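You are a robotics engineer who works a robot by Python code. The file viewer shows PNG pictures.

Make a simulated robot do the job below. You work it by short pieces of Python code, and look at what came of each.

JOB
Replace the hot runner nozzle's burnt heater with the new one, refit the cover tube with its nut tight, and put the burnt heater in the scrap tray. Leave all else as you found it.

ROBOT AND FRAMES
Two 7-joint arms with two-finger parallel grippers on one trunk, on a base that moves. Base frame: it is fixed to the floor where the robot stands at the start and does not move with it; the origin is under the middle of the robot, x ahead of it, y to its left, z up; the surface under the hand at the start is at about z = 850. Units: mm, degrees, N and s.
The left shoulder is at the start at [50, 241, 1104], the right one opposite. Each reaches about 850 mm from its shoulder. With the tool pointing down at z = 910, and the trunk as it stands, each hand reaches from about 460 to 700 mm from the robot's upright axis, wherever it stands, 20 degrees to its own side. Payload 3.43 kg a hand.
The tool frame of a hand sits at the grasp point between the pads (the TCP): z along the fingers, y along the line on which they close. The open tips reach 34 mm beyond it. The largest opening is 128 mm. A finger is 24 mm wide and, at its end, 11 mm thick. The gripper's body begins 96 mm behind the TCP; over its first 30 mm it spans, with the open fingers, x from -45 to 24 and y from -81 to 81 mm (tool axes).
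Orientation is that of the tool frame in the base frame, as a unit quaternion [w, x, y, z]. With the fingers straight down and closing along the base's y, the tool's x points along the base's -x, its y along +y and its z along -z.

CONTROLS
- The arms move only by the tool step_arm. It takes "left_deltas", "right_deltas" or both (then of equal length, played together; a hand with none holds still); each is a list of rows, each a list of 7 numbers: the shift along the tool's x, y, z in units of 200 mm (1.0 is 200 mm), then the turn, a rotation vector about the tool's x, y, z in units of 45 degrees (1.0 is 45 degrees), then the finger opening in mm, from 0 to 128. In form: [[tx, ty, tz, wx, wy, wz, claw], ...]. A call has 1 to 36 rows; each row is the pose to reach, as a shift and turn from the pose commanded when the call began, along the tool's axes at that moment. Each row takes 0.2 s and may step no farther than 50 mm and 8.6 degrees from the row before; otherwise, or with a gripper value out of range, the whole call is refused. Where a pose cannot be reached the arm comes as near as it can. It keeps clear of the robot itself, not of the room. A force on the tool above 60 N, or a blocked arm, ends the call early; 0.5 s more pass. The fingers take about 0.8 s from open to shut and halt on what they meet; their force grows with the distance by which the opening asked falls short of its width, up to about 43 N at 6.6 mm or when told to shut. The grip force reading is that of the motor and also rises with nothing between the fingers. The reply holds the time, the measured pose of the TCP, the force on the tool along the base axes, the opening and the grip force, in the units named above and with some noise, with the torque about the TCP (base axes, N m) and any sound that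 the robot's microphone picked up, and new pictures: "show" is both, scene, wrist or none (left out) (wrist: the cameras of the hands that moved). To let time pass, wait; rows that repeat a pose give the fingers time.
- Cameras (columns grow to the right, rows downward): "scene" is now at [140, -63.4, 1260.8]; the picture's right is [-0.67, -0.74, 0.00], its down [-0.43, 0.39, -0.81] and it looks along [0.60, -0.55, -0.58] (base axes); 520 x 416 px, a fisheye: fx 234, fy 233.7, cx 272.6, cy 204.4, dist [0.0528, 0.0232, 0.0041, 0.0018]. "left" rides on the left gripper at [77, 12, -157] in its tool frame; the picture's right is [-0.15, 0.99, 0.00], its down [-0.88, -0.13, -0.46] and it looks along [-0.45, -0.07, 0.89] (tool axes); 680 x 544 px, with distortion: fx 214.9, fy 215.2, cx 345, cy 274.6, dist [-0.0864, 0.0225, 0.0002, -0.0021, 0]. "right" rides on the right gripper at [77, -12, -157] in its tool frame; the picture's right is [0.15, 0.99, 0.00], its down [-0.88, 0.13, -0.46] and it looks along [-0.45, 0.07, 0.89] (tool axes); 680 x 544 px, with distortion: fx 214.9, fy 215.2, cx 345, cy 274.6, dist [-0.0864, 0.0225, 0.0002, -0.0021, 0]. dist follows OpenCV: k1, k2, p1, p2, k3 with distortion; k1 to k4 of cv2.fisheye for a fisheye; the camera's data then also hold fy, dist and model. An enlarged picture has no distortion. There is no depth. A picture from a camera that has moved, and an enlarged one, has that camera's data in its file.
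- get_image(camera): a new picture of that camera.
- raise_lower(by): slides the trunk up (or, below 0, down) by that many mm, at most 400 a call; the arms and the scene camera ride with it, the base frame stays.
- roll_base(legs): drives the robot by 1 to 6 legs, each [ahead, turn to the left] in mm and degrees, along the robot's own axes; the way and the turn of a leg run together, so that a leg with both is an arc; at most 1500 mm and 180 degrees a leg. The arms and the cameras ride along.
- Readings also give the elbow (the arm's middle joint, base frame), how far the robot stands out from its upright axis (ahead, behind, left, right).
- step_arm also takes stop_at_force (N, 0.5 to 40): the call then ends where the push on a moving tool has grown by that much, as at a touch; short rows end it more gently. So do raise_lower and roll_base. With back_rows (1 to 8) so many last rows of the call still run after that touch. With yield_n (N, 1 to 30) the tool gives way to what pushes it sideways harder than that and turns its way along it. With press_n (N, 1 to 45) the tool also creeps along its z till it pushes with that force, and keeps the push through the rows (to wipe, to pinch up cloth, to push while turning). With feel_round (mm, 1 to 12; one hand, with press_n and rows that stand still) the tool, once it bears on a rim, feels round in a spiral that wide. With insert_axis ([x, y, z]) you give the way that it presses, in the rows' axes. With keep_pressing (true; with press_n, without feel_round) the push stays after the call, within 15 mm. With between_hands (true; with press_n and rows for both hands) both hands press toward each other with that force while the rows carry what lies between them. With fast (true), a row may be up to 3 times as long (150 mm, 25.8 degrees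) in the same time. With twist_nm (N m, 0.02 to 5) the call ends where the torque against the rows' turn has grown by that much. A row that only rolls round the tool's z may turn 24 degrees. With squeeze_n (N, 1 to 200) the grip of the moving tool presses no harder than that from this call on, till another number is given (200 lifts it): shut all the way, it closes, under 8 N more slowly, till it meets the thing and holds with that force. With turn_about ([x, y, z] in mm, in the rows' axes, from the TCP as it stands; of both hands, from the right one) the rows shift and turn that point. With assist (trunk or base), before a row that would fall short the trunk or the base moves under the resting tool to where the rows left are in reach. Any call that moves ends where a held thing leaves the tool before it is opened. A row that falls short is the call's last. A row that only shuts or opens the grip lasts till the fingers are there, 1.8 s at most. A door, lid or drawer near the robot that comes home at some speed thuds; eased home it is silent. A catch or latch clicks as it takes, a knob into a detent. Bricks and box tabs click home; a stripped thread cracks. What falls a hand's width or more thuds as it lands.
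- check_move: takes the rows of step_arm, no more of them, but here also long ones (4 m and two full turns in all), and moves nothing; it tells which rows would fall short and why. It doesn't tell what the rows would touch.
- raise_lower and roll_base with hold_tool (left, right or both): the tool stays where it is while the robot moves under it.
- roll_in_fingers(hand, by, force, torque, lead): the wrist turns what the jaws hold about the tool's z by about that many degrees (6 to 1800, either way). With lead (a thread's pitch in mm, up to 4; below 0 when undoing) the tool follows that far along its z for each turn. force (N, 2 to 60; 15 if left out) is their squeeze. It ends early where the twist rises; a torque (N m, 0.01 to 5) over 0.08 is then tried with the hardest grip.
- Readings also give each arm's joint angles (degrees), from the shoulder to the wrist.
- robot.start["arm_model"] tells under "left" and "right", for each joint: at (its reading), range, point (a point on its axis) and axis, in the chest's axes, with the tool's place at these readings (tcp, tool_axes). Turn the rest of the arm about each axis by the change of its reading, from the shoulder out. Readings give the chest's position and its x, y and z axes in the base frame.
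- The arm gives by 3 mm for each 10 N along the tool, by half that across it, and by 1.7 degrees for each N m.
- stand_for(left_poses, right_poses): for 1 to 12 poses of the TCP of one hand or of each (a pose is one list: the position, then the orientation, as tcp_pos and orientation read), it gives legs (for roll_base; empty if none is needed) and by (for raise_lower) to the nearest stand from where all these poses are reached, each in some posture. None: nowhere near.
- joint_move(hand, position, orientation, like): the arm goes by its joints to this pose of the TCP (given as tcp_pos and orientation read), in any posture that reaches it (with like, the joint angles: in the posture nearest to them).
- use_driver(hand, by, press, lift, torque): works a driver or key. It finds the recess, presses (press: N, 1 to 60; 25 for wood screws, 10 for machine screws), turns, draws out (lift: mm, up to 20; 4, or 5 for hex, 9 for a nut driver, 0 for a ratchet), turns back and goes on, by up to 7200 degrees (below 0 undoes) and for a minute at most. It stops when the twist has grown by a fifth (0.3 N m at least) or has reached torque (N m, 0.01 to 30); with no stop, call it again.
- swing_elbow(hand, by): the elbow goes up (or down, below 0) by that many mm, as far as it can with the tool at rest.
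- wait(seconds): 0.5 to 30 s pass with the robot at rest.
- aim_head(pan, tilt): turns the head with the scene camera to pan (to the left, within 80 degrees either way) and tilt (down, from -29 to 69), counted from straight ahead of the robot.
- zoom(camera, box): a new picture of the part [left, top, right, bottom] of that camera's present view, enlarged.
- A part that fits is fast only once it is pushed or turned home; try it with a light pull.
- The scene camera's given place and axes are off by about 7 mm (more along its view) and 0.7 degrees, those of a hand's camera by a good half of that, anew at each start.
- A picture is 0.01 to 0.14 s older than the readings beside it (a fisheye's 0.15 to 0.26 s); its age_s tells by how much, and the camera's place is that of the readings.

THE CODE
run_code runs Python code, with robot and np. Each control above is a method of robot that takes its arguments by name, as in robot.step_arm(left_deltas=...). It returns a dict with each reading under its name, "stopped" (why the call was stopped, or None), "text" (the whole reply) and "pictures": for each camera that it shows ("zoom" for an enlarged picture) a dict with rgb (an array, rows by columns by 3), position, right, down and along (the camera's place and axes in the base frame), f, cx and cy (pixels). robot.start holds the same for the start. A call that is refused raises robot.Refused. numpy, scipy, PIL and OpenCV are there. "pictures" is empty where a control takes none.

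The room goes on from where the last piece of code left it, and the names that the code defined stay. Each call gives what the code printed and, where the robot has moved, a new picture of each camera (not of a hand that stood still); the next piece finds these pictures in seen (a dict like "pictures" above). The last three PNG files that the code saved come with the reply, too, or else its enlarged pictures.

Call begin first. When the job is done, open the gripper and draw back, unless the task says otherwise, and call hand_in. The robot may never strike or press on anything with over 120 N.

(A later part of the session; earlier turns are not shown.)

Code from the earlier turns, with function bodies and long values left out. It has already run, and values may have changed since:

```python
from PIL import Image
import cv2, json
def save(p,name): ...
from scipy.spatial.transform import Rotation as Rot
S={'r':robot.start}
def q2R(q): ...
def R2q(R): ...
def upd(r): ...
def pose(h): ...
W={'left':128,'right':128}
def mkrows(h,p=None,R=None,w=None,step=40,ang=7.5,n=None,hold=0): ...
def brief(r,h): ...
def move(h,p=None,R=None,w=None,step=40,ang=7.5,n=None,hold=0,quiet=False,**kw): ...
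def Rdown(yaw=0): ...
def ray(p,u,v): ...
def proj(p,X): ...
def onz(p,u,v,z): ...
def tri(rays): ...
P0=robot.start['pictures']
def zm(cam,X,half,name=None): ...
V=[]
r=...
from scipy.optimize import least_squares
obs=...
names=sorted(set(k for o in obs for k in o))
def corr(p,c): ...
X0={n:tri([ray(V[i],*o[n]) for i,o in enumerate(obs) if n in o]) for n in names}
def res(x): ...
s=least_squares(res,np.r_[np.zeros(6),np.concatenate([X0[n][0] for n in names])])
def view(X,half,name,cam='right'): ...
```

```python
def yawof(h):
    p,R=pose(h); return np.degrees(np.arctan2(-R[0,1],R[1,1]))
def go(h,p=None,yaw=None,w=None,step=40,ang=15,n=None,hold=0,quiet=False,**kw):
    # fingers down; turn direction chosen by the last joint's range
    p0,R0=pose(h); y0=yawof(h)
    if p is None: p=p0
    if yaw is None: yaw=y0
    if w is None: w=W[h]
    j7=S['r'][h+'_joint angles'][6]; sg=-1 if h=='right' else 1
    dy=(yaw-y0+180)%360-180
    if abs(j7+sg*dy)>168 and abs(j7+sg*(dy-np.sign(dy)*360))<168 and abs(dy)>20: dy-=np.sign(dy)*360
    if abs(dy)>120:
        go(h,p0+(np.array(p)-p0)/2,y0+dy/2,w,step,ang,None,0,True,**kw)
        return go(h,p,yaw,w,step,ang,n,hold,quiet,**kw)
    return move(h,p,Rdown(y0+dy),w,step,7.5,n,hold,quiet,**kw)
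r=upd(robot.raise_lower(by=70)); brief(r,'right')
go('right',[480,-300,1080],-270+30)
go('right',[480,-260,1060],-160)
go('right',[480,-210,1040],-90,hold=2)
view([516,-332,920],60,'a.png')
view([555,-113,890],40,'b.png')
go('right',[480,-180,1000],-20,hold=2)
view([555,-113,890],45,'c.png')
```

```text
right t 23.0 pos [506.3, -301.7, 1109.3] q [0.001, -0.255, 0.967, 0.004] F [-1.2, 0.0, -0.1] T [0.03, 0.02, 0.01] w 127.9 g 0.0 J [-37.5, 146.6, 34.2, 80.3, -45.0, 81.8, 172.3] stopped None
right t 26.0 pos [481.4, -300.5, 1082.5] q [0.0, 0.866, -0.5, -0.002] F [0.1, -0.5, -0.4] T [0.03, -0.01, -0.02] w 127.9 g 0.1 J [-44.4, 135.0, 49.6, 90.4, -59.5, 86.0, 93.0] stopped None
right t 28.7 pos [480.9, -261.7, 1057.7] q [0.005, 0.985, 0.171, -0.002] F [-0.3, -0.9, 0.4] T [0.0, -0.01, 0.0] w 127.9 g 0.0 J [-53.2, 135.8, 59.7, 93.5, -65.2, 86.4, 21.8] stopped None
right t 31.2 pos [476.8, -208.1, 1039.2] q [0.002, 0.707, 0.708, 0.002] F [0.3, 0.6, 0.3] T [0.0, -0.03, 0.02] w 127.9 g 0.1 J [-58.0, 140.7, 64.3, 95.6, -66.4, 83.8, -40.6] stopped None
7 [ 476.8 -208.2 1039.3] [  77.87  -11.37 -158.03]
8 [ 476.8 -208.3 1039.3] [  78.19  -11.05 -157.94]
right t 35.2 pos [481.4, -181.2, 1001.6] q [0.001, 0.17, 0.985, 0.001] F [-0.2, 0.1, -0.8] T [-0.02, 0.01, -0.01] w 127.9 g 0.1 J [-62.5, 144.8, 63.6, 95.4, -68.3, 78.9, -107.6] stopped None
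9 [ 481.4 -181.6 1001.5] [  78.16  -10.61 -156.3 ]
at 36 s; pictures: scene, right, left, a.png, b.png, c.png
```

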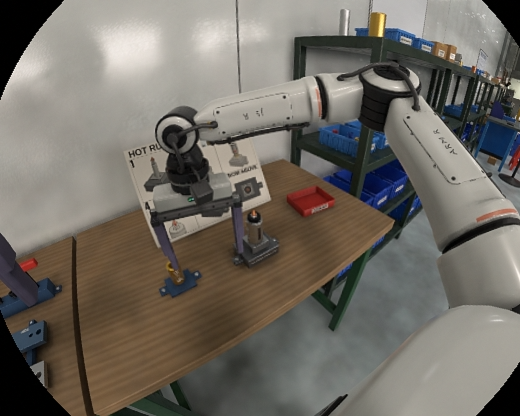

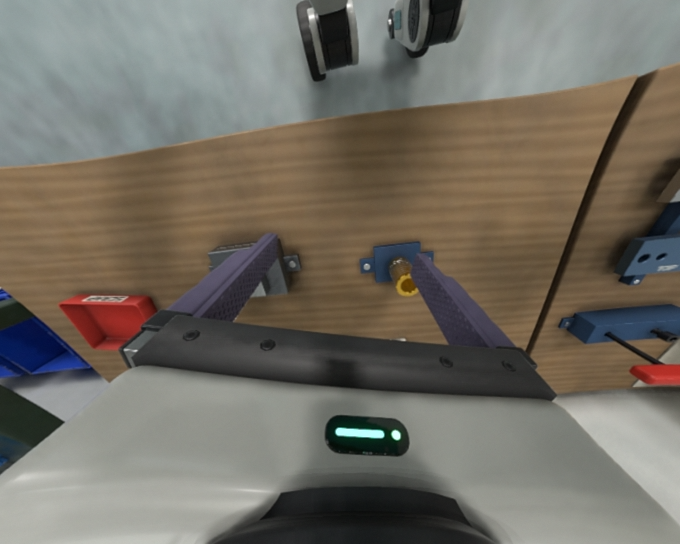

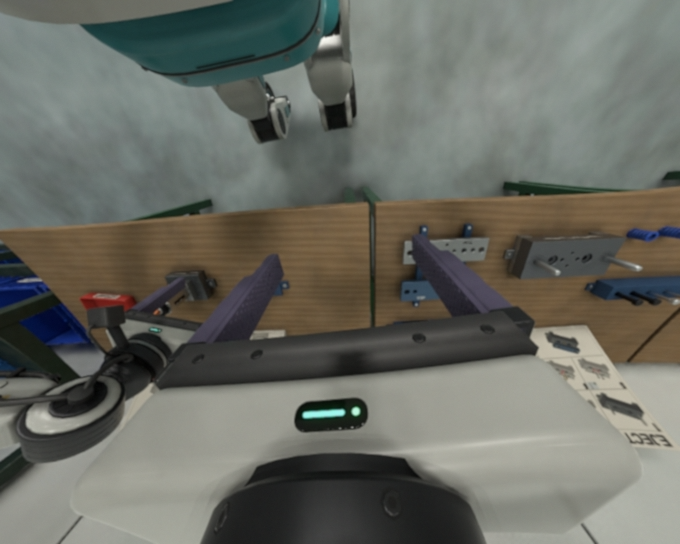

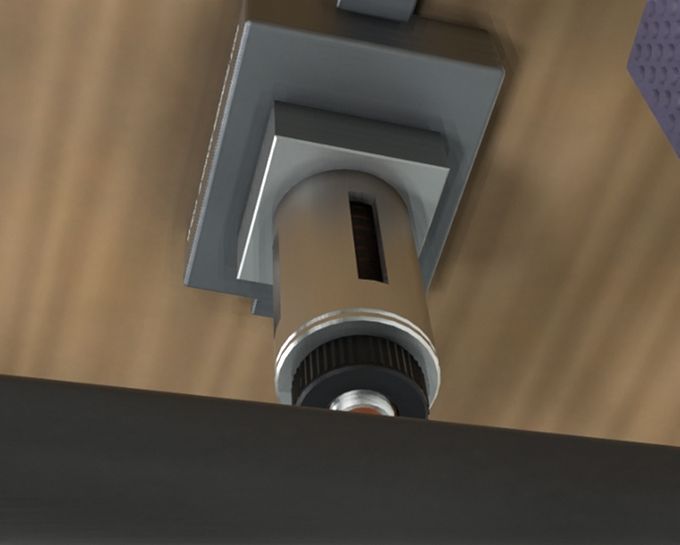

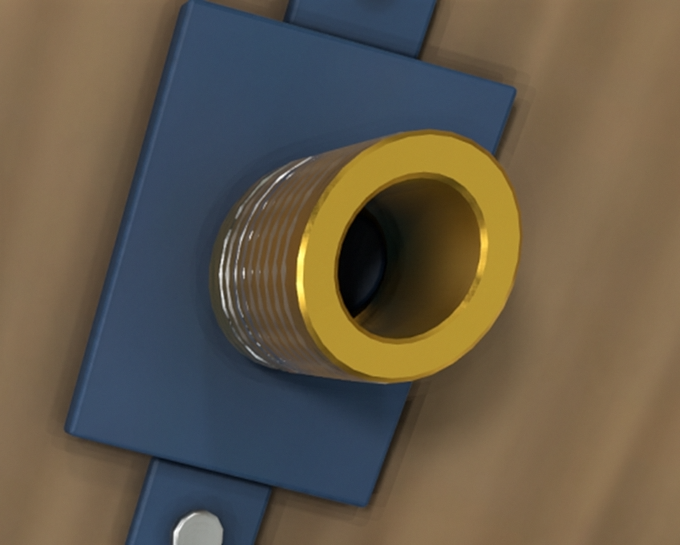

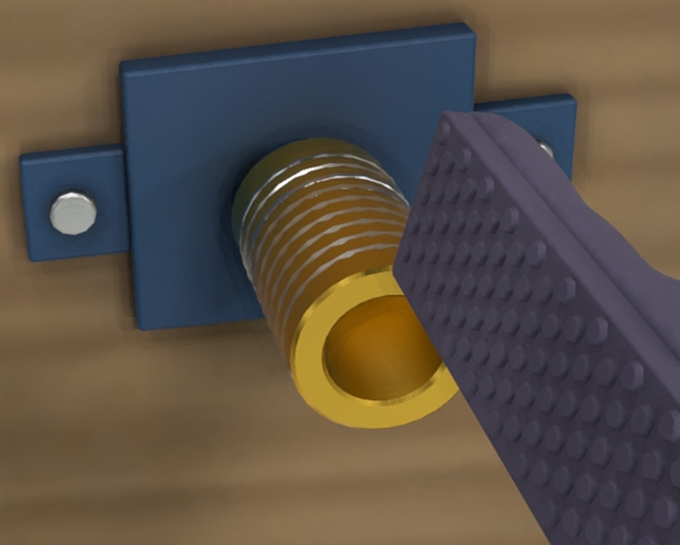

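```python
OB={i:o for i,o in enumerate(obs)}
OB[4]=dict(A=(182,60),B=(528,371),tip=(308,378),hnm=(340,97),hnp=(503,250),hfm=(207,264),bfm=(119,223),bnp=(598,254),bfp=(404,458))
OB[7]=dict(hnp=(275,135),hfp=(449,169),hnm=(237,278),bnp=(246,22),bfp=(505,70),bnm=(184,285))
OB[5]=dict(H=(389,361),C=(162,55)); OB[6]=dict(H=(387,343),C=(187,70))
OB[8]=dict(H=(412,257),C=(198,531),sfp=(516,90),snm=(66,430),sfm=(368,505))
OB[9]=dict(H=(381,348),C=(73,213),snm=(122,73),sfm=(138,329))
def fromtcp(p):
    q=dict(p); R=p['tR']; q['position']=p['tp']+R@np.array([77,-12,-157.])
    return q
def BA(OB,base=lambda p:p):
    names=sorted(set(k for o in OB.values() for k in o)); names=[n for n in names if sum(n in o for o in OB.values())>1]
    X0={n:tri([ray(V[i],*o[n]) for i,o in OB.items() if n in o])[0] for n in names}
    def res(x):
        out=[]
        for i,o in OB.items():
            q=corr(base(V[i]),x[:6])
            for n,uv in o.items():
                if n not in names: continue
                j=names.index(n); out+=list((proj(q,x[6+3*j:9+3*j])[0]-uv)*1000/q['f'])
        return np.r_[out,x[:3]/3,x[3:6]/0.4]
    s=least_squares(res,np.r_[np.zeros(6),np.concatenate([X0[n] for n in names])])
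    print(s.x[:6],np.sqrt(np.mean(s.fun**2)))
    X={n:s.x[6+3*j:9+3*j] for j,n in enumerate(names)}
    print(X); return s.x[:6],X
CC,X=BA(OB)
BA(OB,fromtcp);
```

```text
[-1.62 -1.05 -0.54 -0.71 -0.    0.05] 1.2857495700892219
{'A': array([ 512.25, -394.68,  864.09]), 'B': array([ 521.91, -270.52,  863.74]), 'C': array([ 550.8 , -159.94,  858.87]), 'H': array([ 554.33, -112.89,  925.28]), 'bfm': array([ 552.8 , -384.52,  882.2 ]), 'bfp': array([ 559.85, -286.4 ,  881.52]), 'bnm': array([ 474.03, -378.88,  881.73]), 'bnp': array([ 481.47, -280.47,  881.12]), 'hfm': array([ 540.92, -360.13,  902.59]), 'hfp': array([ 544.97, -308.69,  903.52]), 'hnm': array([ 488.9 , -356.53,  903.42]), 'hnp': array([ 493.15, -304.63,  902.62]), 'sfm': array([ 582.82, -150.48,  856.58]), 'snm': array([ 521.33, -145.84,  859.71]), 'tip': array([ 516.84, -332.68,  996.76])}
[-0.27  1.3  -0.72 -0.28 -0.23  0.47] 1.5314059449863335
{'A': array([ 510.42, -393.82,  866.34]), 'B': array([ 520.94, -270.68,  867.39]), 'C': array([ 550.71, -161.25,  860.33]), 'H': array([ 554.72, -114.79,  926.86]), 'bfm': array([ 550.78, -383.99,  884.67]), 'bfp': array([ 558.55, -286.34,  883.43]), 'bnm': array([ 472.54, -377.55,  883.49]), 'bnp': array([ 480.81, -279.9 ,  883.48]), 'hfm': array([ 539.09, -359.74,  906.45]), 'hfp': array([ 543.36, -308.38,  905.19]), 'hnm': array([ 487.7 , -355.41,  905.09]), 'hnp': array([ 492.35, -303.82,  904.71]), 'sfm': array([ 582.3 , -152.03,  858.97]), 'snm': array([ 521.21, -146.93,  862.66]), 'tip': array([ 515.38, -332.14, 1001.03])}
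at 36 s; pictures: none, as the robot has not moved
```

```python
AX=np.array([516.8,-332.6])
go('right',[481,-181,1060],-20)
go('right',[516.8,-332.6,1050],-35,hold=2)
z=view([516.8,-332.6,960],45,'a.png')
zs=zm('scene',[516.8,-332.6,940],35,'b.png')
def onaxis(p,u,v,ax=AX):
    o,d=ray(p,u,v); t=((ax-o[:2])@d[:2])/(d[:2]@d[:2]); X=o+t*d; return X
def circ(p,c,r,n=72):
    a=np.linspace(0,2*np.pi,n); return proj(p,np.stack([c[0]+r*np.cos(a),c[1]+r*np.sin(a),np.full(n,c[2])],1))
def overlay(p,circs,name,pts=()):
    im=np.ascontiguousarray(p['rgb']).copy()
    for c,r in circs: cv2.polylines(im,[np.round(circ(p,c,r)*8).astype(np.int32)],True,(0,255,0),1,cv2.LINE_AA,3)
    for X in pts:
        u,v=proj(p,X)[0]; cv2.drawMarker(im,(int(round(u)),int(round(v))),(255,0,255),cv2.MARKER_CROSS,10)
    Image.fromarray(im).save(name)
print(onaxis(corr(V[2],CC),279,361),onaxis(corr(V[3],CC),353,420),onaxis(corr(V[0],CC),403,347))
```

```text
right t 36.8 pos [482.3, -179.9, 1059.7] q [-0.001, 0.175, 0.984, 0.002] F [-0.8, -1.0, -0.4] T [-0.04, 0.03, 0.01] w 127.9 g 0.1 J [-57.9, 145.2, 66.8, 92.2, -64.0, 85.8, -108.8] stopped None
right t 38.3 pos [514.9, -329.9, 1051.1] q [0.001, 0.3, 0.954, 0.001] F [0.2, 0.8, -0.1] T [-0.01, 0.01, 0.01] w 127.9 g 0.1 J [-56.0, 133.0, 58.0, 82.2, -66.9, 87.7, -116.8] stopped None
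10 [ 515.  -329.6 1051.2] [  77.15  -10.19 -156.7 ]
[ 516.81 -332.34  979.35] [ 516.69 -332.62  981.33] [ 516.84 -332.75  978.52]
at 39 s; pictures: scene, right, a.png, b.png
```

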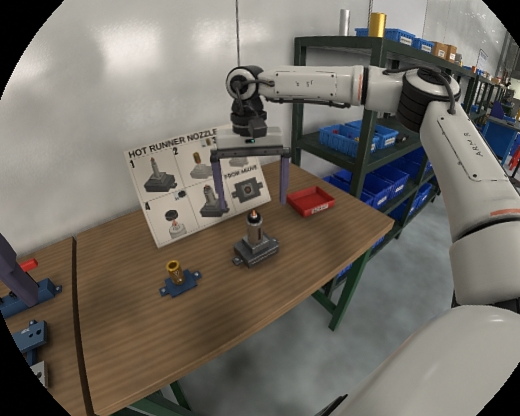

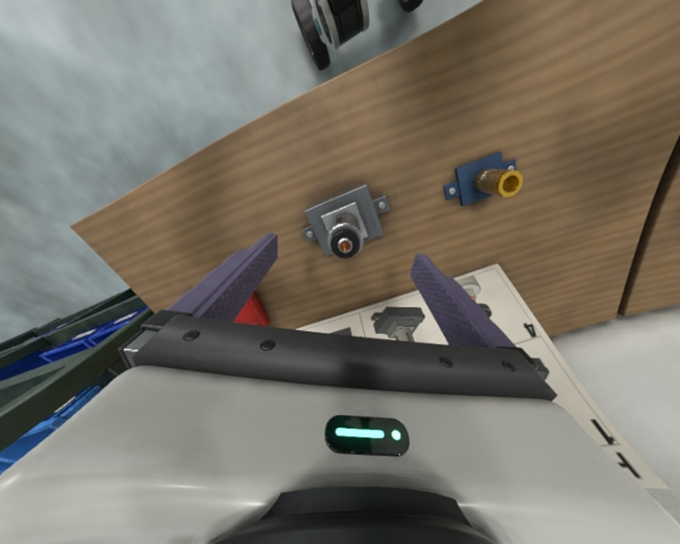

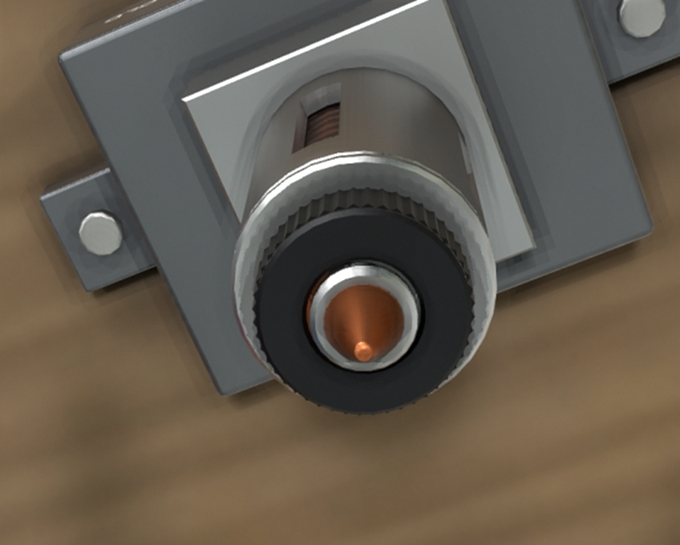

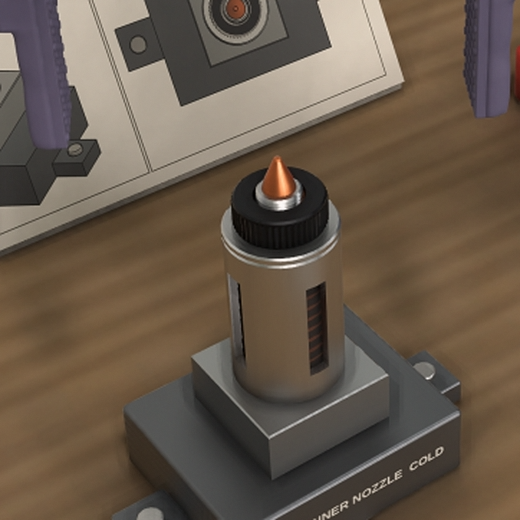

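```python
so=dict(tip=(277,156),hnp=(272,436),hnm=(388,376),hfp=(192,356),bfp=(125,409),bnm=(459,411),A=(425,370))
def rs(c):
    q=corr(zs,c); return np.r_[np.concatenate([proj(q,X[n])[0]-uv for n,uv in so.items()]),c[:3]/5,c[3:]/0.5]
s=least_squares(rs,np.zeros(6)); CS=s.x; print(CS,s.fun)
q=corr(zs,CS)
def C(z): return [AX[0],AX[1],z]
overlay(q,[(C(980),16.5),(C(968.5),16.5),(C(968),20.5),(C(903),20.5),(C(984),7.5)],'a.png',[C(997)])
overlay(corr(z,CC),[(C(980),16.5),(C(968.5),16.5),(C(968),20.5),(C(903),20.5),(C(984),7.5)],'b.png',[C(997)])
Image.open('a.png').crop((170,120,400,460)).resize((690,1020),Image.LANCZOS).save('a.png')
```

```text
[-4.15  2.56  1.48  1.27 -0.29  0.19] [ 0.2   2.35 -2.24  1.95  1.32 -2.58 -0.19  0.01 -0.34 -1.88  2.32 -2.13
 -1.1   2.1  -0.83  0.51  0.3   2.54 -0.59  0.37]
at 39 s; pictures: b.png, a.png
```

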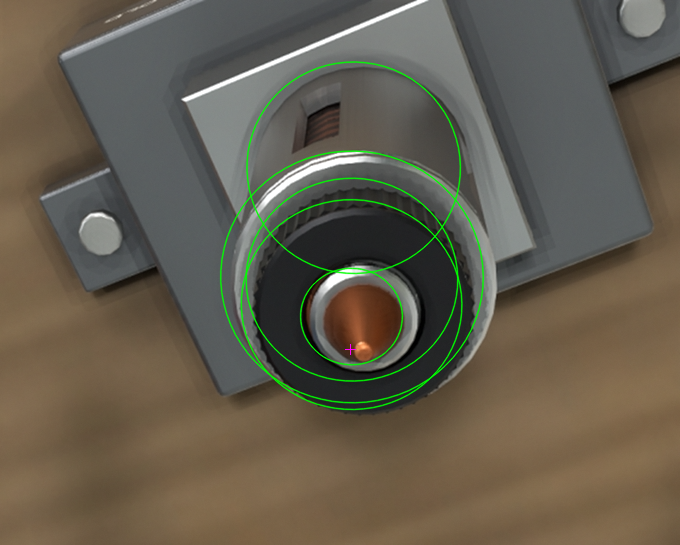

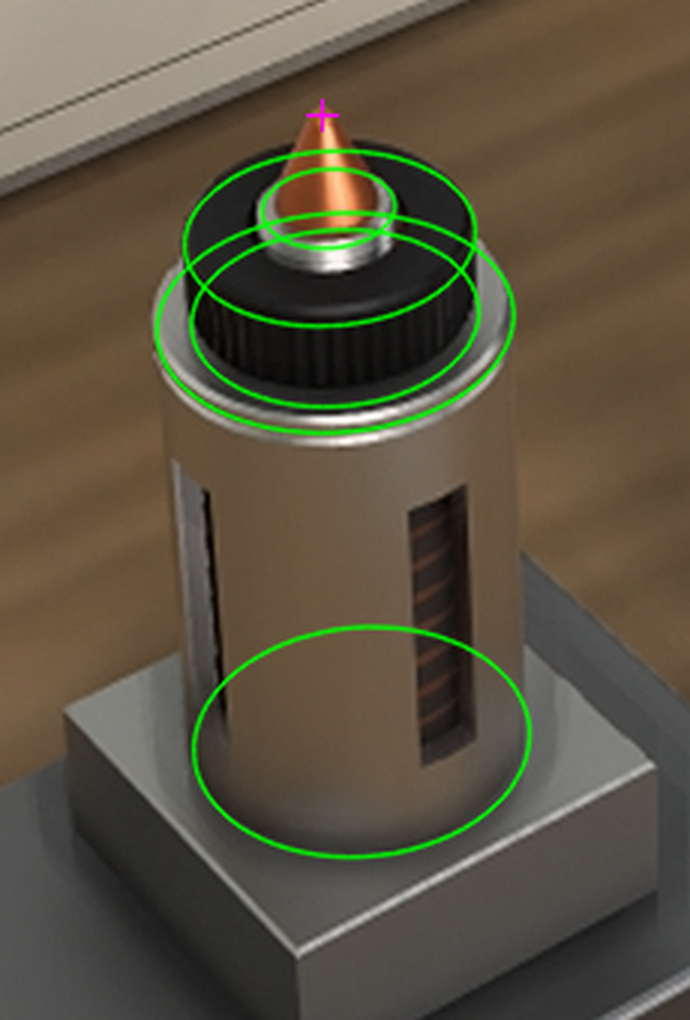

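```python
def settle(t=0.6): return upd(robot.wait(seconds=t))
def goto(h,p,yaw=None,w=None,tol=0.5,it=3,**kw):
    r=go(h,p,yaw,w,hold=2,quiet=True,**kw)
    if r['stopped']: brief(r,h); return r
    for i in range(it):
        r=settle(0.5)
        e=np.array(p)-pose(h)[0]
        if np.linalg.norm(e)<tol: break
        r=go(h,p,yaw,w,hold=1,quiet=True,**kw)
        if r['stopped']: break
    brief(r,h); return r
goto('right',[516.8,-332.6,1036],-35,w=24)
z=view([516.8,-332.6,985],45,'a.png')
zs=zm('scene',[516.8,-332.6,980],35,'b.png')
```

```text
right t 43.0 pos [515.0, -333.0, 1035.0] q [0.001, 0.299, 0.954, 0.001] F [-0.2, 0.0, -0.2] T [0.0, -0.01, -0.02] w 24.2 g 0.0 J [-55.7, 133.2, 54.8, 82.7, -66.3, 84.8, -117.6] stopped None
11 [ 515.  -333.1 1035.1] [  77.62  -10.47 -157.55]
at 44 s; pictures: scene, right, a.png, b.png
```

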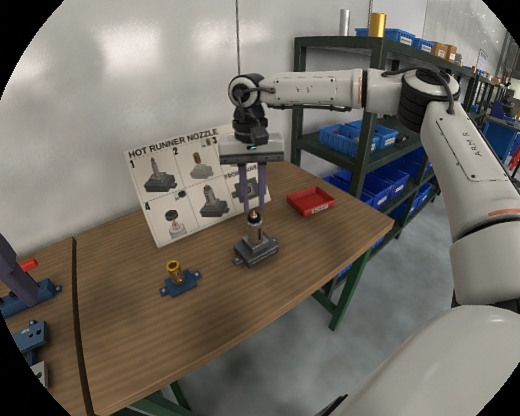

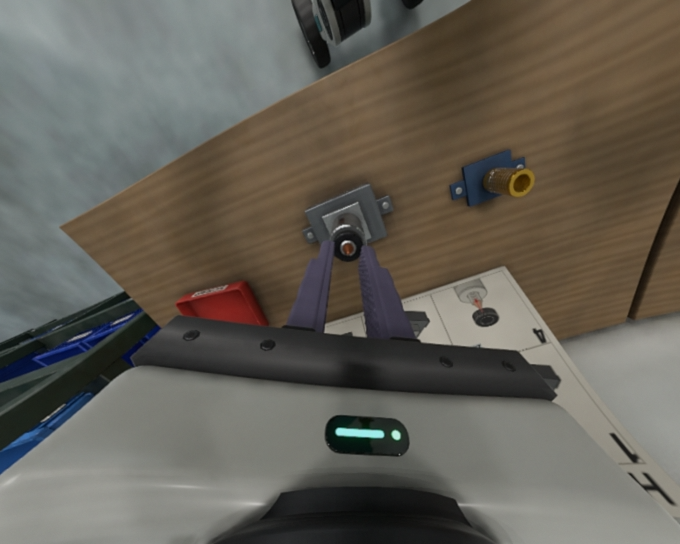

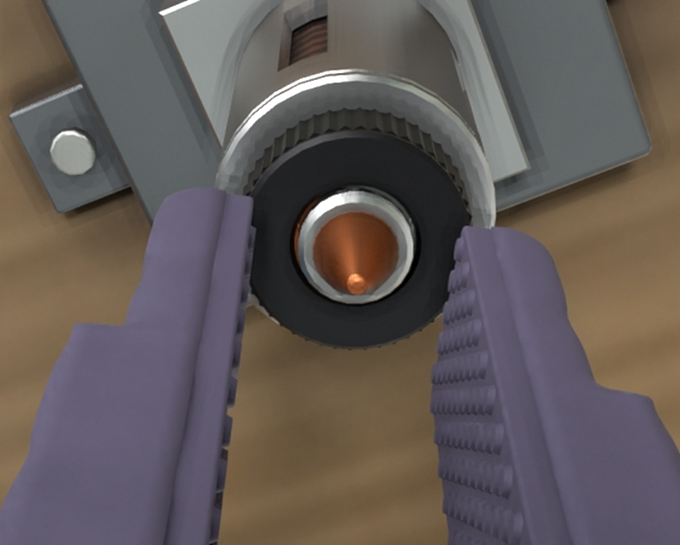

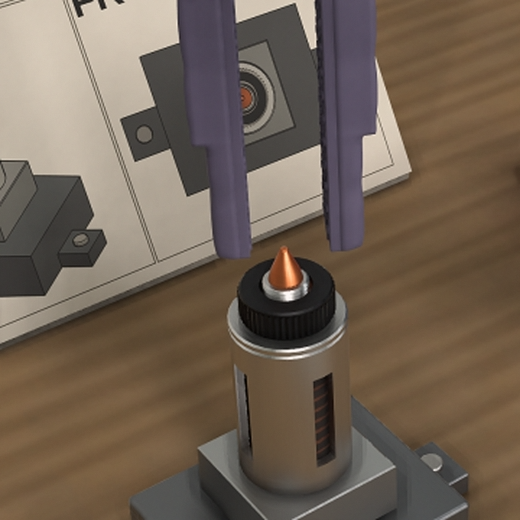

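```python
def rel(h,d=(0,0,0),dyaw=0,w=None,n=1,hold=1,quiet=False,**kw):
    p0,R0=pose(h)
    if w is None: w=W[h]
    W[h]=w
    dd=R0.T@np.array(d,float); rv=R0.T@np.array([0,0,dyaw],float)
    rows=[[float(x) for x in list(dd*(i/n)/200)+list(rv*(i/n)/45)+[w]] for i in range(1,n+1)]
    rows+=[rows[-1]]*hold
    r=upd(robot.step_arm(**{h+'_deltas':rows},**kw))
    if not quiet: brief(r,h)
    return r
def st(t=0.6):
    r=settle(t); print('   ',r['right_tcp_pos'],r['right_orientation'],'F',r['right_mean force'],'T',r['right_wrist_torque'],'w',r['right_width'],'g',r['right_grip_force'],'chest',r['chest position'],'elb',r['right_elbow']); return r
st();rel('right');st();rel('right',[1,0,0]);st();rel('right',[1,0,0]);st();rel('right',[0,1,0]);st();rel('right',[0,-1,0]);st(2)
```

```text
[515.0, -333.1, 1035.1] [0.0, 0.299, 0.954, 0.002] F [0.24, -0.13, 0.28] T [0.02, 0.01, 0.0] w 24.2 g 0.1 chest [-0.4, -1.6, 1174.8] elb [239.8, -455.3, 1289.0]
right t 44.8 pos [515.0, -333.1, 1035.1] q [0.0, 0.299, 0.954, 0.001] F [0.2, -0.1, -0.2] T [-0.01, -0.02, -0.01] w 24.2 g 0.1 J [-55.7, 133.1, 54.8, 82.7, -66.2, 84.8, -117.6] stopped None
    [515.0, -333.1, 1035.1] [0.0, 0.299, 0.954, 0.001] F [0.04, -0.3, -0.1] T [-0.01, 0.02, 0.02] w 24.2 g 0.1 chest [-0.4, -1.6, 1174.8] elb [239.8, -455.3, 1289.0]
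right t 46.0 pos [517.0, -333.5, 1033.9] q [0.0, 0.299, 0.954, 0.001] F [0.4, 0.3, 0.1] T [-0.02, 0.0, -0.02] w 24.2 g 0.1 J [-56.0, 133.5, 54.8, 82.0, -66.1, 84.7, -117.9] stopped None
    [517.1, -333.5, 1034.0] [0.0, 0.299, 0.954, 0.001] F [0.13, -0.05, 0.03] T [0.02, -0.03, -0.01] w 24.2 g 0.2 chest [-0.4, -1.6, 1174.8] elb [242.8, -452.5, 1293.2]
right t 47.1 pos [518.9, -333.6, 1034.6] q [0.0, 0.299, 0.954, 0.002] F [-0.2, 0.8, 0.5] T [0.0, -0.01, 0.0] w 24.2 g 0.1 J [-56.1, 133.5, 54.8, 81.8, -66.1, 84.7, -118.1] stopped None
    [518.8, -333.5, 1034.4] [0.0, 0.299, 0.954, 0.001] F [-0.39, -0.2, -0.48] T [0.01, 0.01, -0.05] w 24.2 g 0.1 chest [-0.4, -1.6, 1174.8] elb [242.5, -456.5, 1289.7]
right t 48.2 pos [519.8, -332.9, 1034.7] q [0.0, 0.299, 0.954, 0.001] F [-0.4, -0.3, 0.2] T [-0.01, -0.01, 0.01] w 24.2 g 0.0 J [-56.2, 133.7, 54.8, 81.7, -66.1, 84.7, -118.1] stopped None
    [519.8, -332.9, 1034.6] [0.0, 0.299, 0.954, 0.001] F [-0.44, -0.02, -0.2] T [0.0, -0.02, 0.0] w 24.2 g 0.1 chest [-0.4, -1.6, 1174.8] elb [244.8, -453.7, 1290.8]
right t 49.3 pos [519.7, -332.9, 1034.7] q [0.0, 0.299, 0.954, 0.001] F [-0.4, 0.7, -0.4] T [0.01, 0.02, 0.0] w 24.2 g 0.0 J [-56.2, 133.7, 54.8, 81.7, -66.1, 84.7, -118.1] stopped None
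    [519.8, -332.9, 1034.7] [0.0, 0.299, 0.954, 0.001] F [-0.02, 0.13, -0.2] T [0.01, 0.01, -0.01] w 24.2 g 0.1 chest [-0.4, -1.6, 1174.8] elb [244.0, -452.2, 1289.9]
at 51 s; pictures: scene, right
```

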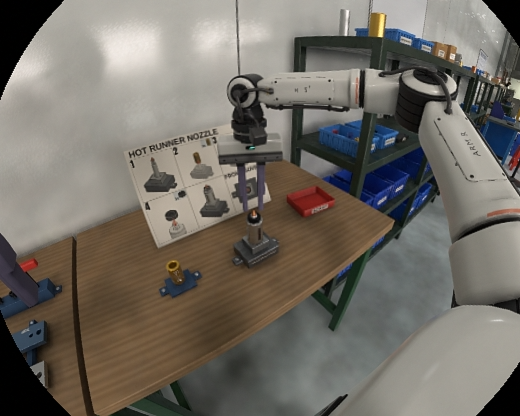

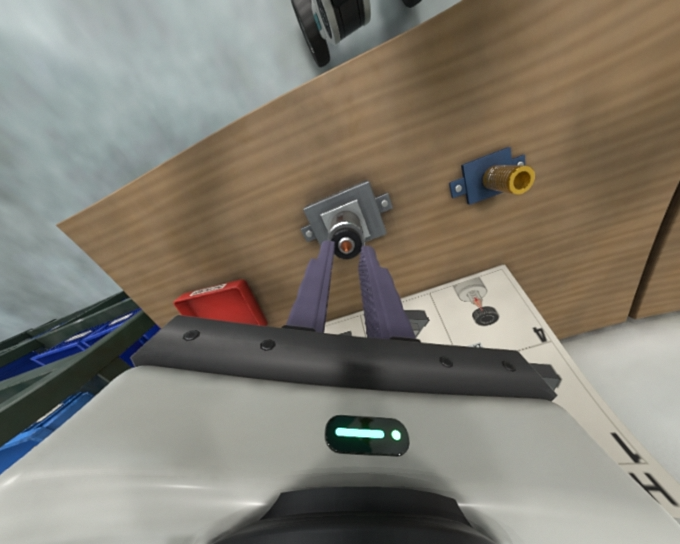

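```python
Ms=np.array([v['tR'].T@np.stack([v['right'],v['down'],v['along']],1) for v in V]); 
Mn=Rot.from_matrix(Ms).mean().as_matrix(); print(np.round(Mn,4), [np.round(np.degrees(Rot.from_matrix(Mn.T@m).as_rotvec()),2) for m in Ms])
Pn=np.mean([v['tR'].T@(v['position']-v['tp']) for v in V],0); print(Pn)
def tcam(p,c=None):
    q=dict(p); q['position']=Pn.copy(); q['right'],q['down'],q['along']=Mn.T
    return corr(q,CT if c is None else c)
for c in (np.zeros(6),CC):
    q=tcam(V[11],c); print(onz(q,253,197,34),onz(q,468,227,34), 'tip',onz(q,356,285,1035.1-997))
    q=tcam(V[0],c); print(onz(q,30,248,34),onz(q,31,363,34),onz(q,665,443,34))
```

```text
[[ 0.15 -0.88 -0.45]
 [ 0.99  0.13  0.07]
 [-0.   -0.46  0.89]] [array([-0.  , -0.12,  0.05]), array([-0.04, -0.04,  0.04]), array([-0.18,  0.02,  0.11]), array([-0.06,  0.03,  0.08]), array([ 0.03,  0.05, -0.07]), array([ 0.03,  0.06, -0.07]), array([ 0.01,  0.11, -0.08]), array([0.08, 0.04, 0.  ]), array([ 0.01, -0.05, -0.02]), array([0.  , 0.09, 0.08]), array([ 0.03,  0.04, -0.05]), array([ 0.08, -0.22, -0.07])]
[  77.71  -11.34 -157.18]
[ 13.35 -11.68  34.  ] [13.39 15.42 34.  ] tip [ 2.09  3.04 38.1 ]
[ 13.05 -64.59  34.  ] [-11.04 -64.33  34.  ] [-10.01  68.    34.  ]
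[ 11.66 -13.09  34.  ] [11.65 14.13 34.  ] tip [ 0.22  1.7  38.1 ]
[ 11.43 -66.2   34.  ] [-12.89 -66.04  34.  ] [-12.08  67.1   34.  ]
at 51 s; pictures: none, as the robot has not moved
```

```python
CT=CC.copy(); CT[:3]+=Mn.T@np.array([0.5,-0.5,0])
def tz(Xt,half=38,name=None):
    # zoom of the right hand camera about a point given in the tool frame; camera expressed in the tool frame
    p=tcam(P0['right']); u,v=proj(p,Xt)[0]; hh=half*0.8
    z=robot.zoom(camera='right',box=[int(round(u-half)),int(round(v-hh)),int(round(u+half)),int(round(v+hh))])['pictures']['zoom']
    if name: save(z,name)
    return tcam(z)
def copper(q,guess,rad=90):
    hsv=cv2.cvtColor(q['rgb'],cv2.COLOR_RGB2HSV)
    m=((hsv[...,0]<=15)&(hsv[...,1]>125)&(hsv[...,2]>50)).astype(np.uint8)
    m=cv2.morphologyEx(m,cv2.MORPH_OPEN,np.ones((7,7),np.uint8))
    cs,_=cv2.findContours(m,cv2.RETR_EXTERNAL,cv2.CHAIN_APPROX_NONE)
    cs=[c for c in cs if cv2.contourArea(c)>500]
    c=min(cs,key=lambda c:np.linalg.norm(c[:,0].mean(0)-guess))
    h=cv2.convexHull(c); M=cv2.moments(h); return np.array([M['m10']/M['m00'],M['m01']/M['m00']]),np.sqrt(M['m00']/np.pi)
ZC=985.
def nozt(name=None):
    tp,tR=pose('right'); g=tR.T@(np.array([*AX,ZC])-tp)
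    q=tz(g,38,name); uv,rad=copper(q,proj(q,g)[0])
    Xt=onz(q,*uv,g[2]); return Xt,tp+tR@Xt,uv,rad,q
print(copper(V[11],(356,250)), onz(tcam(V[11]),*copper(V[11],(356,250))[0],1035.1-985))
st(); print(nozt()[:4])
goto('right',[515.3,-331.8,1024],-35,it=1); st(); print(nozt('a.png')[:4])
```

```text
(array([354.88, 251.12]), np.float64(39.956016244801006)) [ 0.83  1.2  50.1 ]
    [519.8, -332.9, 1034.7] [0.0, 0.299, 0.954, 0.001] F [-0.04, 0.03, -0.16] T [0.04, 0.02, -0.02] w 24.2 g 0.1 chest [-0.4, -1.6, 1174.8] elb [244.0, -452.2, 1289.9]
(array([ 3.62, -0.98, 49.7 ]), array([ 516.3 , -331.54,  985.  ]), array([342.71, 267.59]), np.float64(48.070475541138855))
right t 53.6 pos [514.0, -331.1, 1024.5] q [-0.001, 0.301, 0.954, 0.002] F [-1.1, -0.3, 0.7] T [-0.03, 0.0, 0.0] w 24.2 g 0.1 J [-56.5, 133.0, 54.1, 83.6, -66.5, 83.1, -116.8] stopped None
    [513.9, -331.0, 1024.4] [-0.002, 0.301, 0.954, 0.003] F [0.16, -0.12, -0.26] T [-0.01, -0.01, 0.02] w 24.2 g 0.1 chest [-0.4, -1.6, 1174.8] elb [243.5, -458.7, 1289.7]
(array([-1.47, -0.18, 39.38]), array([ 514.93, -331.72,  985.01]), array([335.07, 258.64]), np.float64(50.48945160627998))
at 54 s; pictures: scene, right, a.png
```

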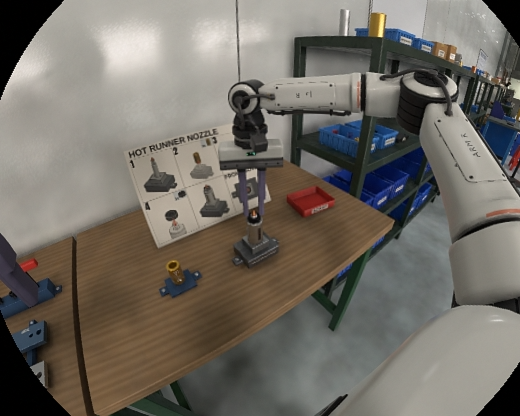

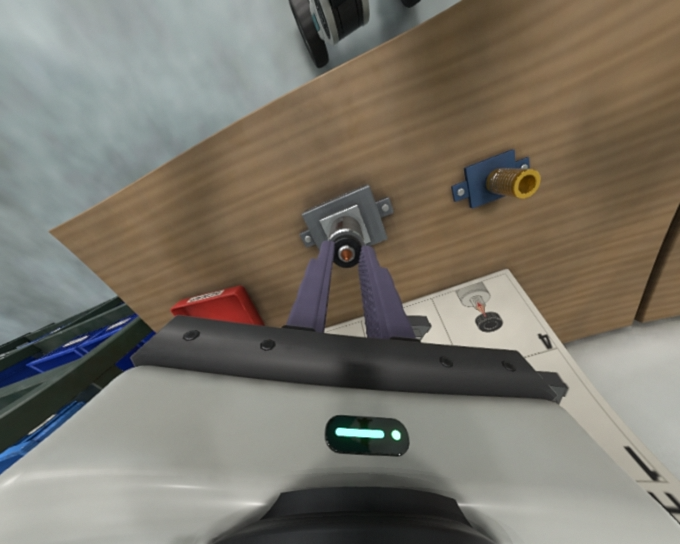

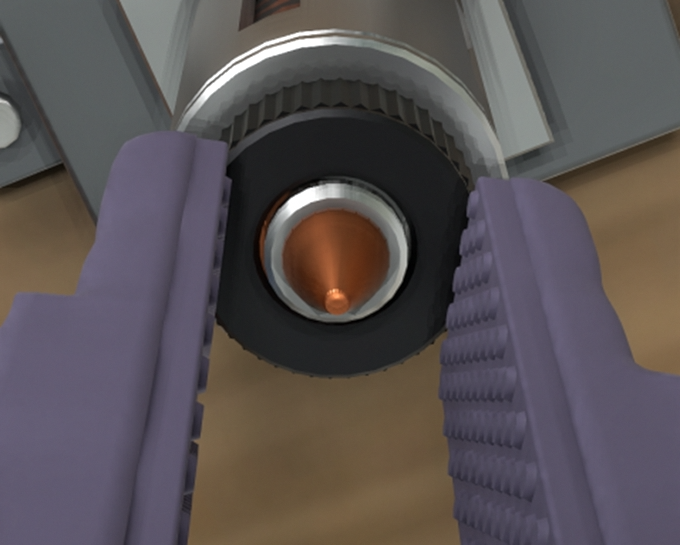

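```python
r=rel('right',[0.8,-0.5,-14],n=14,stop_at_force=3); print(r['text'][:300]); st()
print(nozt('a.png')[:4])
zs=zm('scene',[516.8,-332.6,980],35,'b.png')
```

```text
right t 57.2 pos [515.5, -330.4, 1014.8] q [-0.002, 0.301, 0.954, 0.003] F [0.6, 0.4, -0.2] T [-0.01, -0.01, 0.03] w 24.2 g 0.0 J [-57.2, 132.9, 53.6, 84.1, -66.9, 81.9, -116.6] stopped stopped in row 12 (right hand): the force on the tool changed by as much as was asked; the commanded pose now lies on the row's line, as far along as the tool got
time: 57.2
left_tcp_pos: [366.8, 127.3, 1199.9]
left_orientation: [0.0, -0.001, 1.0, 0.0]
left_contact_force: [-0.6, -0.7, 0.1]
left_wrist_torque: [0.03, 0.0, 0.0]
left_width: 128.1
left_grip_force: 0.0
left_joint angles: [128.2, 33.1, -88.3, 99.0, -53.7, 105.9, -108.3]
left_elbow: [261.0, 393.0, 13
    [515.6, -330.5, 1014.8] [-0.002, 0.301, 0.954, 0.003] F [0.03, 0.2, 0.39] T [0.03, 0.01, -0.02] w 24.2 g 0.1 chest [-0.4, -1.6, 1174.8] elb [243.4, -455.5, 1287.4]
(array([-1.4 , -0.44, 29.78]), array([ 516.43, -331.46,  985.01]), array([351.34, 265.39]), np.float64(51.71036838862138))
at 58 s; pictures: scene, right, a.png, b.png
```

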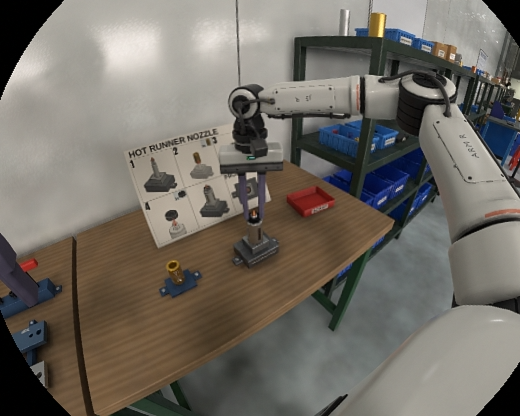

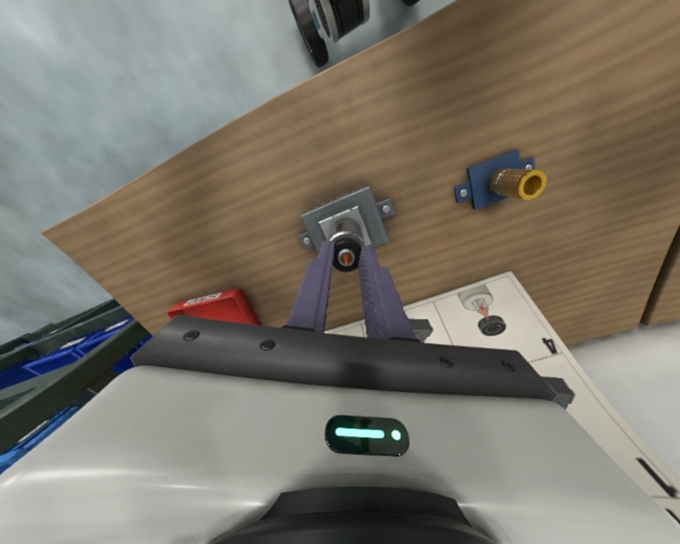

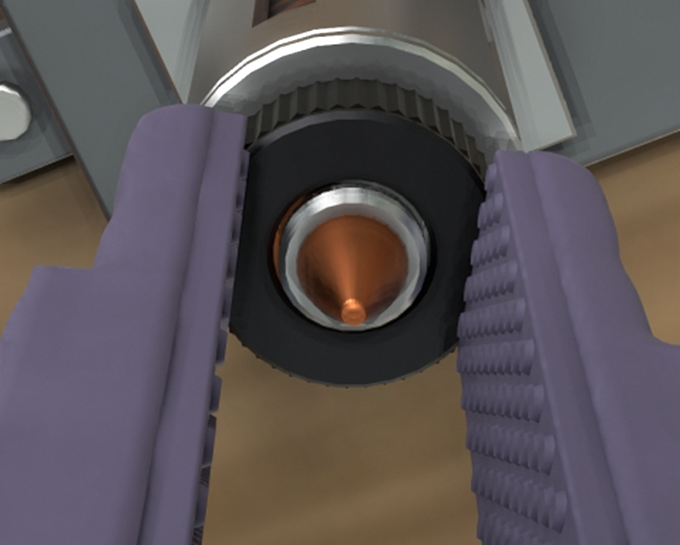

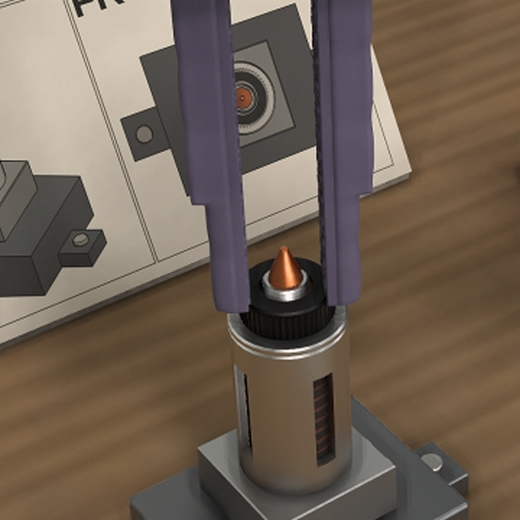

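```python
rel('right',[0,0,8],n=2)
rel('right',w=48,hold=2)
go('right',[516.3,-331.5,1022],-125,hold=2); st(); print(nozt()[:4])
go('right',[516.3,-331.5,1022],-215,hold=2); st(); print(nozt('a.png')[:4])
```

```text
right t 58.4 pos [514.0, -330.2, 1022.8] q [-0.002, 0.301, 0.954, 0.003] F [0.7, 0.6, -0.2] T [-0.02, -0.03, 0.01] w 24.2 g 0.0 J [-56.4, 133.0, 53.8, 83.7, -66.4, 82.7, -116.8] stopped None
right t 59.6 pos [514.0, -330.1, 1022.8] q [-0.002, 0.301, 0.954, 0.003] F [0.1, -0.7, -0.4] T [-0.01, 0.01, 0.03] w 48.2 g 0.1 J [-56.4, 133.0, 53.8, 83.7, -66.4, 82.7, -116.8] stopped None
right t 62.5 pos [517.9, -332.1, 1022.2] q [0.002, 0.887, 0.461, -0.001] F [0.3, -0.6, -0.1] T [0.0, 0.01, 0.04] w 48.2 g 0.1 J [-50.5, 137.7, 42.4, 82.7, -59.3, 77.5, -30.0] stopped None
    [517.9, -331.9, 1022.1] [0.003, 0.887, 0.462, -0.002] F [0.01, 0.07, 0.12] T [-0.02, -0.01, -0.01] w 48.2 g 0.0 chest [-0.4, -1.6, 1174.3] elb [242.8, -441.0, 1311.9]
(array([ 0.6 , -1.89, 37.1 ]), array([ 516.67, -330.59,  984.99]), array([331.17, 256.07]), np.float64(50.9069733765948))
right t 66.2 pos [517.0, -331.5, 1021.8] q [-0.002, 0.953, -0.303, 0.0] F [-0.3, -0.3, -0.1] T [-0.01, 0.02, 0.0] w 48.2 g 0.1 J [-46.9, 140.3, 35.5, 83.3, -54.0, 73.8, 57.9] stopped None
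    [517.1, -331.5, 1022.0] [-0.002, 0.953, -0.302, 0.0] F [-0.41, 0.15, -0.13] T [0.03, -0.05, 0.0] w 48.2 g 0.1 chest [-0.4, -1.6, 1174.5] elb [242.0, -429.1, 1330.7]
(array([ 1.66, -0.6 , 37.  ]), array([ 518.85, -331.83,  985.01]), array([326.31, 258.05]), np.float64(45.256656556241545))
at 67 s; pictures: scene, right, a.png
```

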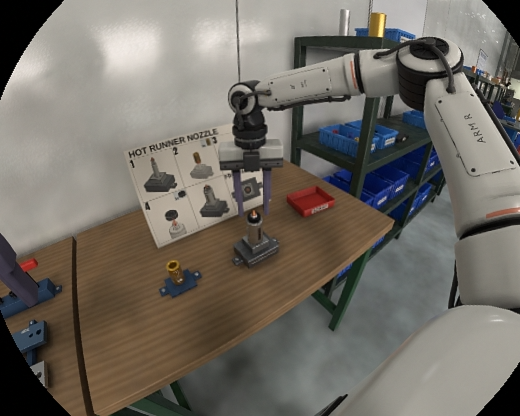

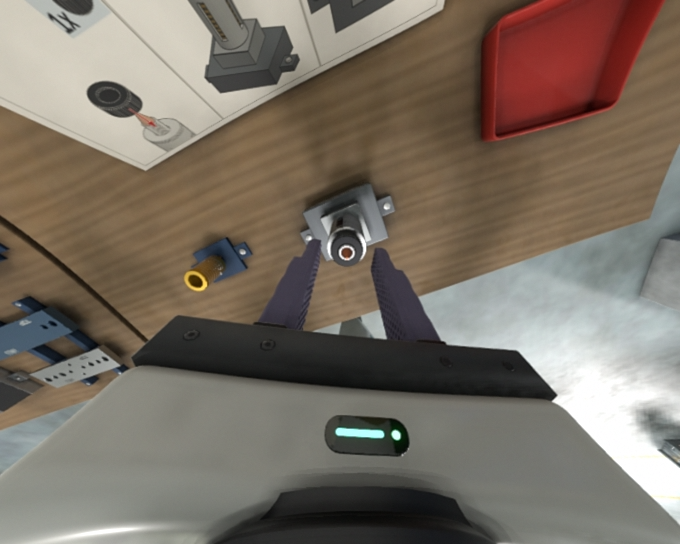

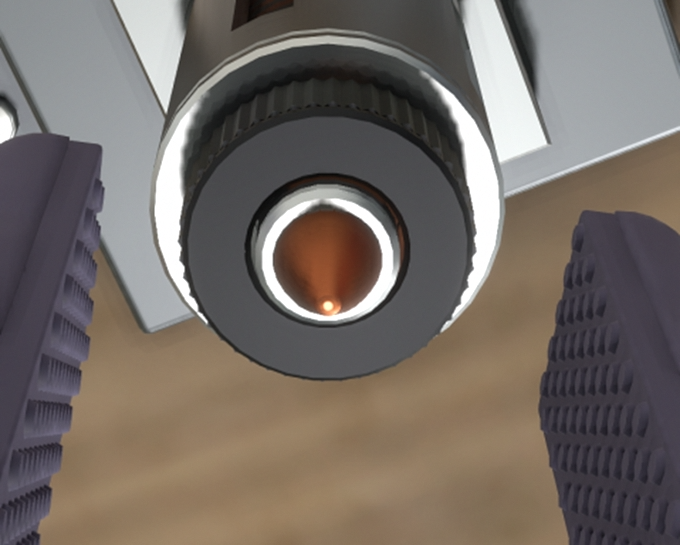

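```python
from scipy.ndimage import map_coordinates, gaussian_filter
from scipy.optimize import minimize
def fitcirc(q,z,r,c0=(0,0),span=4,freer=1.0,name=None,arc=(0,360)):
    g=np.log(gaussian_filter(q['rgb'].astype(float),(1.2,1.2,0))+25)
    a=np.radians(np.linspace(arc[0],arc[1],90,endpoint=False)); ca,sa=np.cos(a),np.sin(a)
    def smp(x,y,rr):
        uv=proj(q,np.stack([x+rr*ca,y+rr*sa,np.full(len(a),z)],1))
        return np.stack([map_coordinates(g[...,k],[uv[:,1],uv[:,0]],order=1,mode='nearest') for k in range(3)],1)
    def sc(p):
        d=np.linalg.norm(smp(p[0],p[1],p[2]+0.25)-smp(p[0],p[1],p[2]-0.25),axis=1)
        return -np.mean(np.minimum(d,0.6)**0.5)
    cand=[(sc((c0[0]+dx,c0[1]+dy,r)),c0[0]+dx,c0[1]+dy) for dx in np.arange(-span,span+.01,0.4) for dy in np.arange(-span,span+.01,0.4)]
    cand.sort(); best=None
    for c in cand[:4]:
        s=minimize(lambda p:sc(p)+10*max(0,abs(p[2]-r)-freer),[c[1],c[2],r],method='Nelder-Mead',options=dict(initial_simplex=np.array([c[1],c[2],r])+np.vstack([np.zeros(3),np.eye(3)*0.3]),xatol=0.01,fatol=1e-5))
        if best is None or s.fun<best.fun: best=s
    if name: overlay(q,[([best.x[0],best.x[1],z],best.x[2])],name)
    return best.x,round(-best.fun,3)
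def nut(zt=980.7,name=None):
    tp,tR=pose('right'); z=tp[2]-zt
    q=tz([0,0,z],38); c,s=fitcirc(q,z,9.0,name=name); 
    print('nut hole in tool',c,s,'base',tp+tR@np.array([c[0],c[1],z])); return c
c=nut(name='a.png')
r=rel('right',pose('right')[1]@np.array([c[0],c[1],0])+[0,0,1005.8-pose('right')[0][2]],n=6,stop_at_force=4); st()
c=nut(name='b.png')
zs=zm('scene',[516.8,-332.6,980],35,'c.png')
```

```text
nut hole in tool [ 0.73 -0.23  9.3 ] 0.771 base [ 517.88 -331.57  980.7 ]
right t 68.4 pos [516.0, -332.1, 1005.8] q [-0.002, 0.953, -0.302, 0.0] F [-0.6, -0.4, 0.1] T [0.0, -0.02, -0.03] w 48.2 g 0.0 J [-48.3, 140.2, 34.8, 84.0, -54.5, 71.5, 58.0] stopped None
    [516.1, -332.2, 1005.9] [-0.002, 0.953, -0.302, 0.0] F [0.18, 0.08, 0.03] T [-0.01, -0.02, -0.02] w 48.2 g 0.1 chest [-0.4, -1.6, 1174.5] elb [246.0, -430.7, 1322.5]
nut hole in tool [ 0.71 -0.13  9.06] 0.766 base [ 516.79 -332.41  980.7 ]
at 69 s; pictures: scene, right, a.png, b.png, c.png
```

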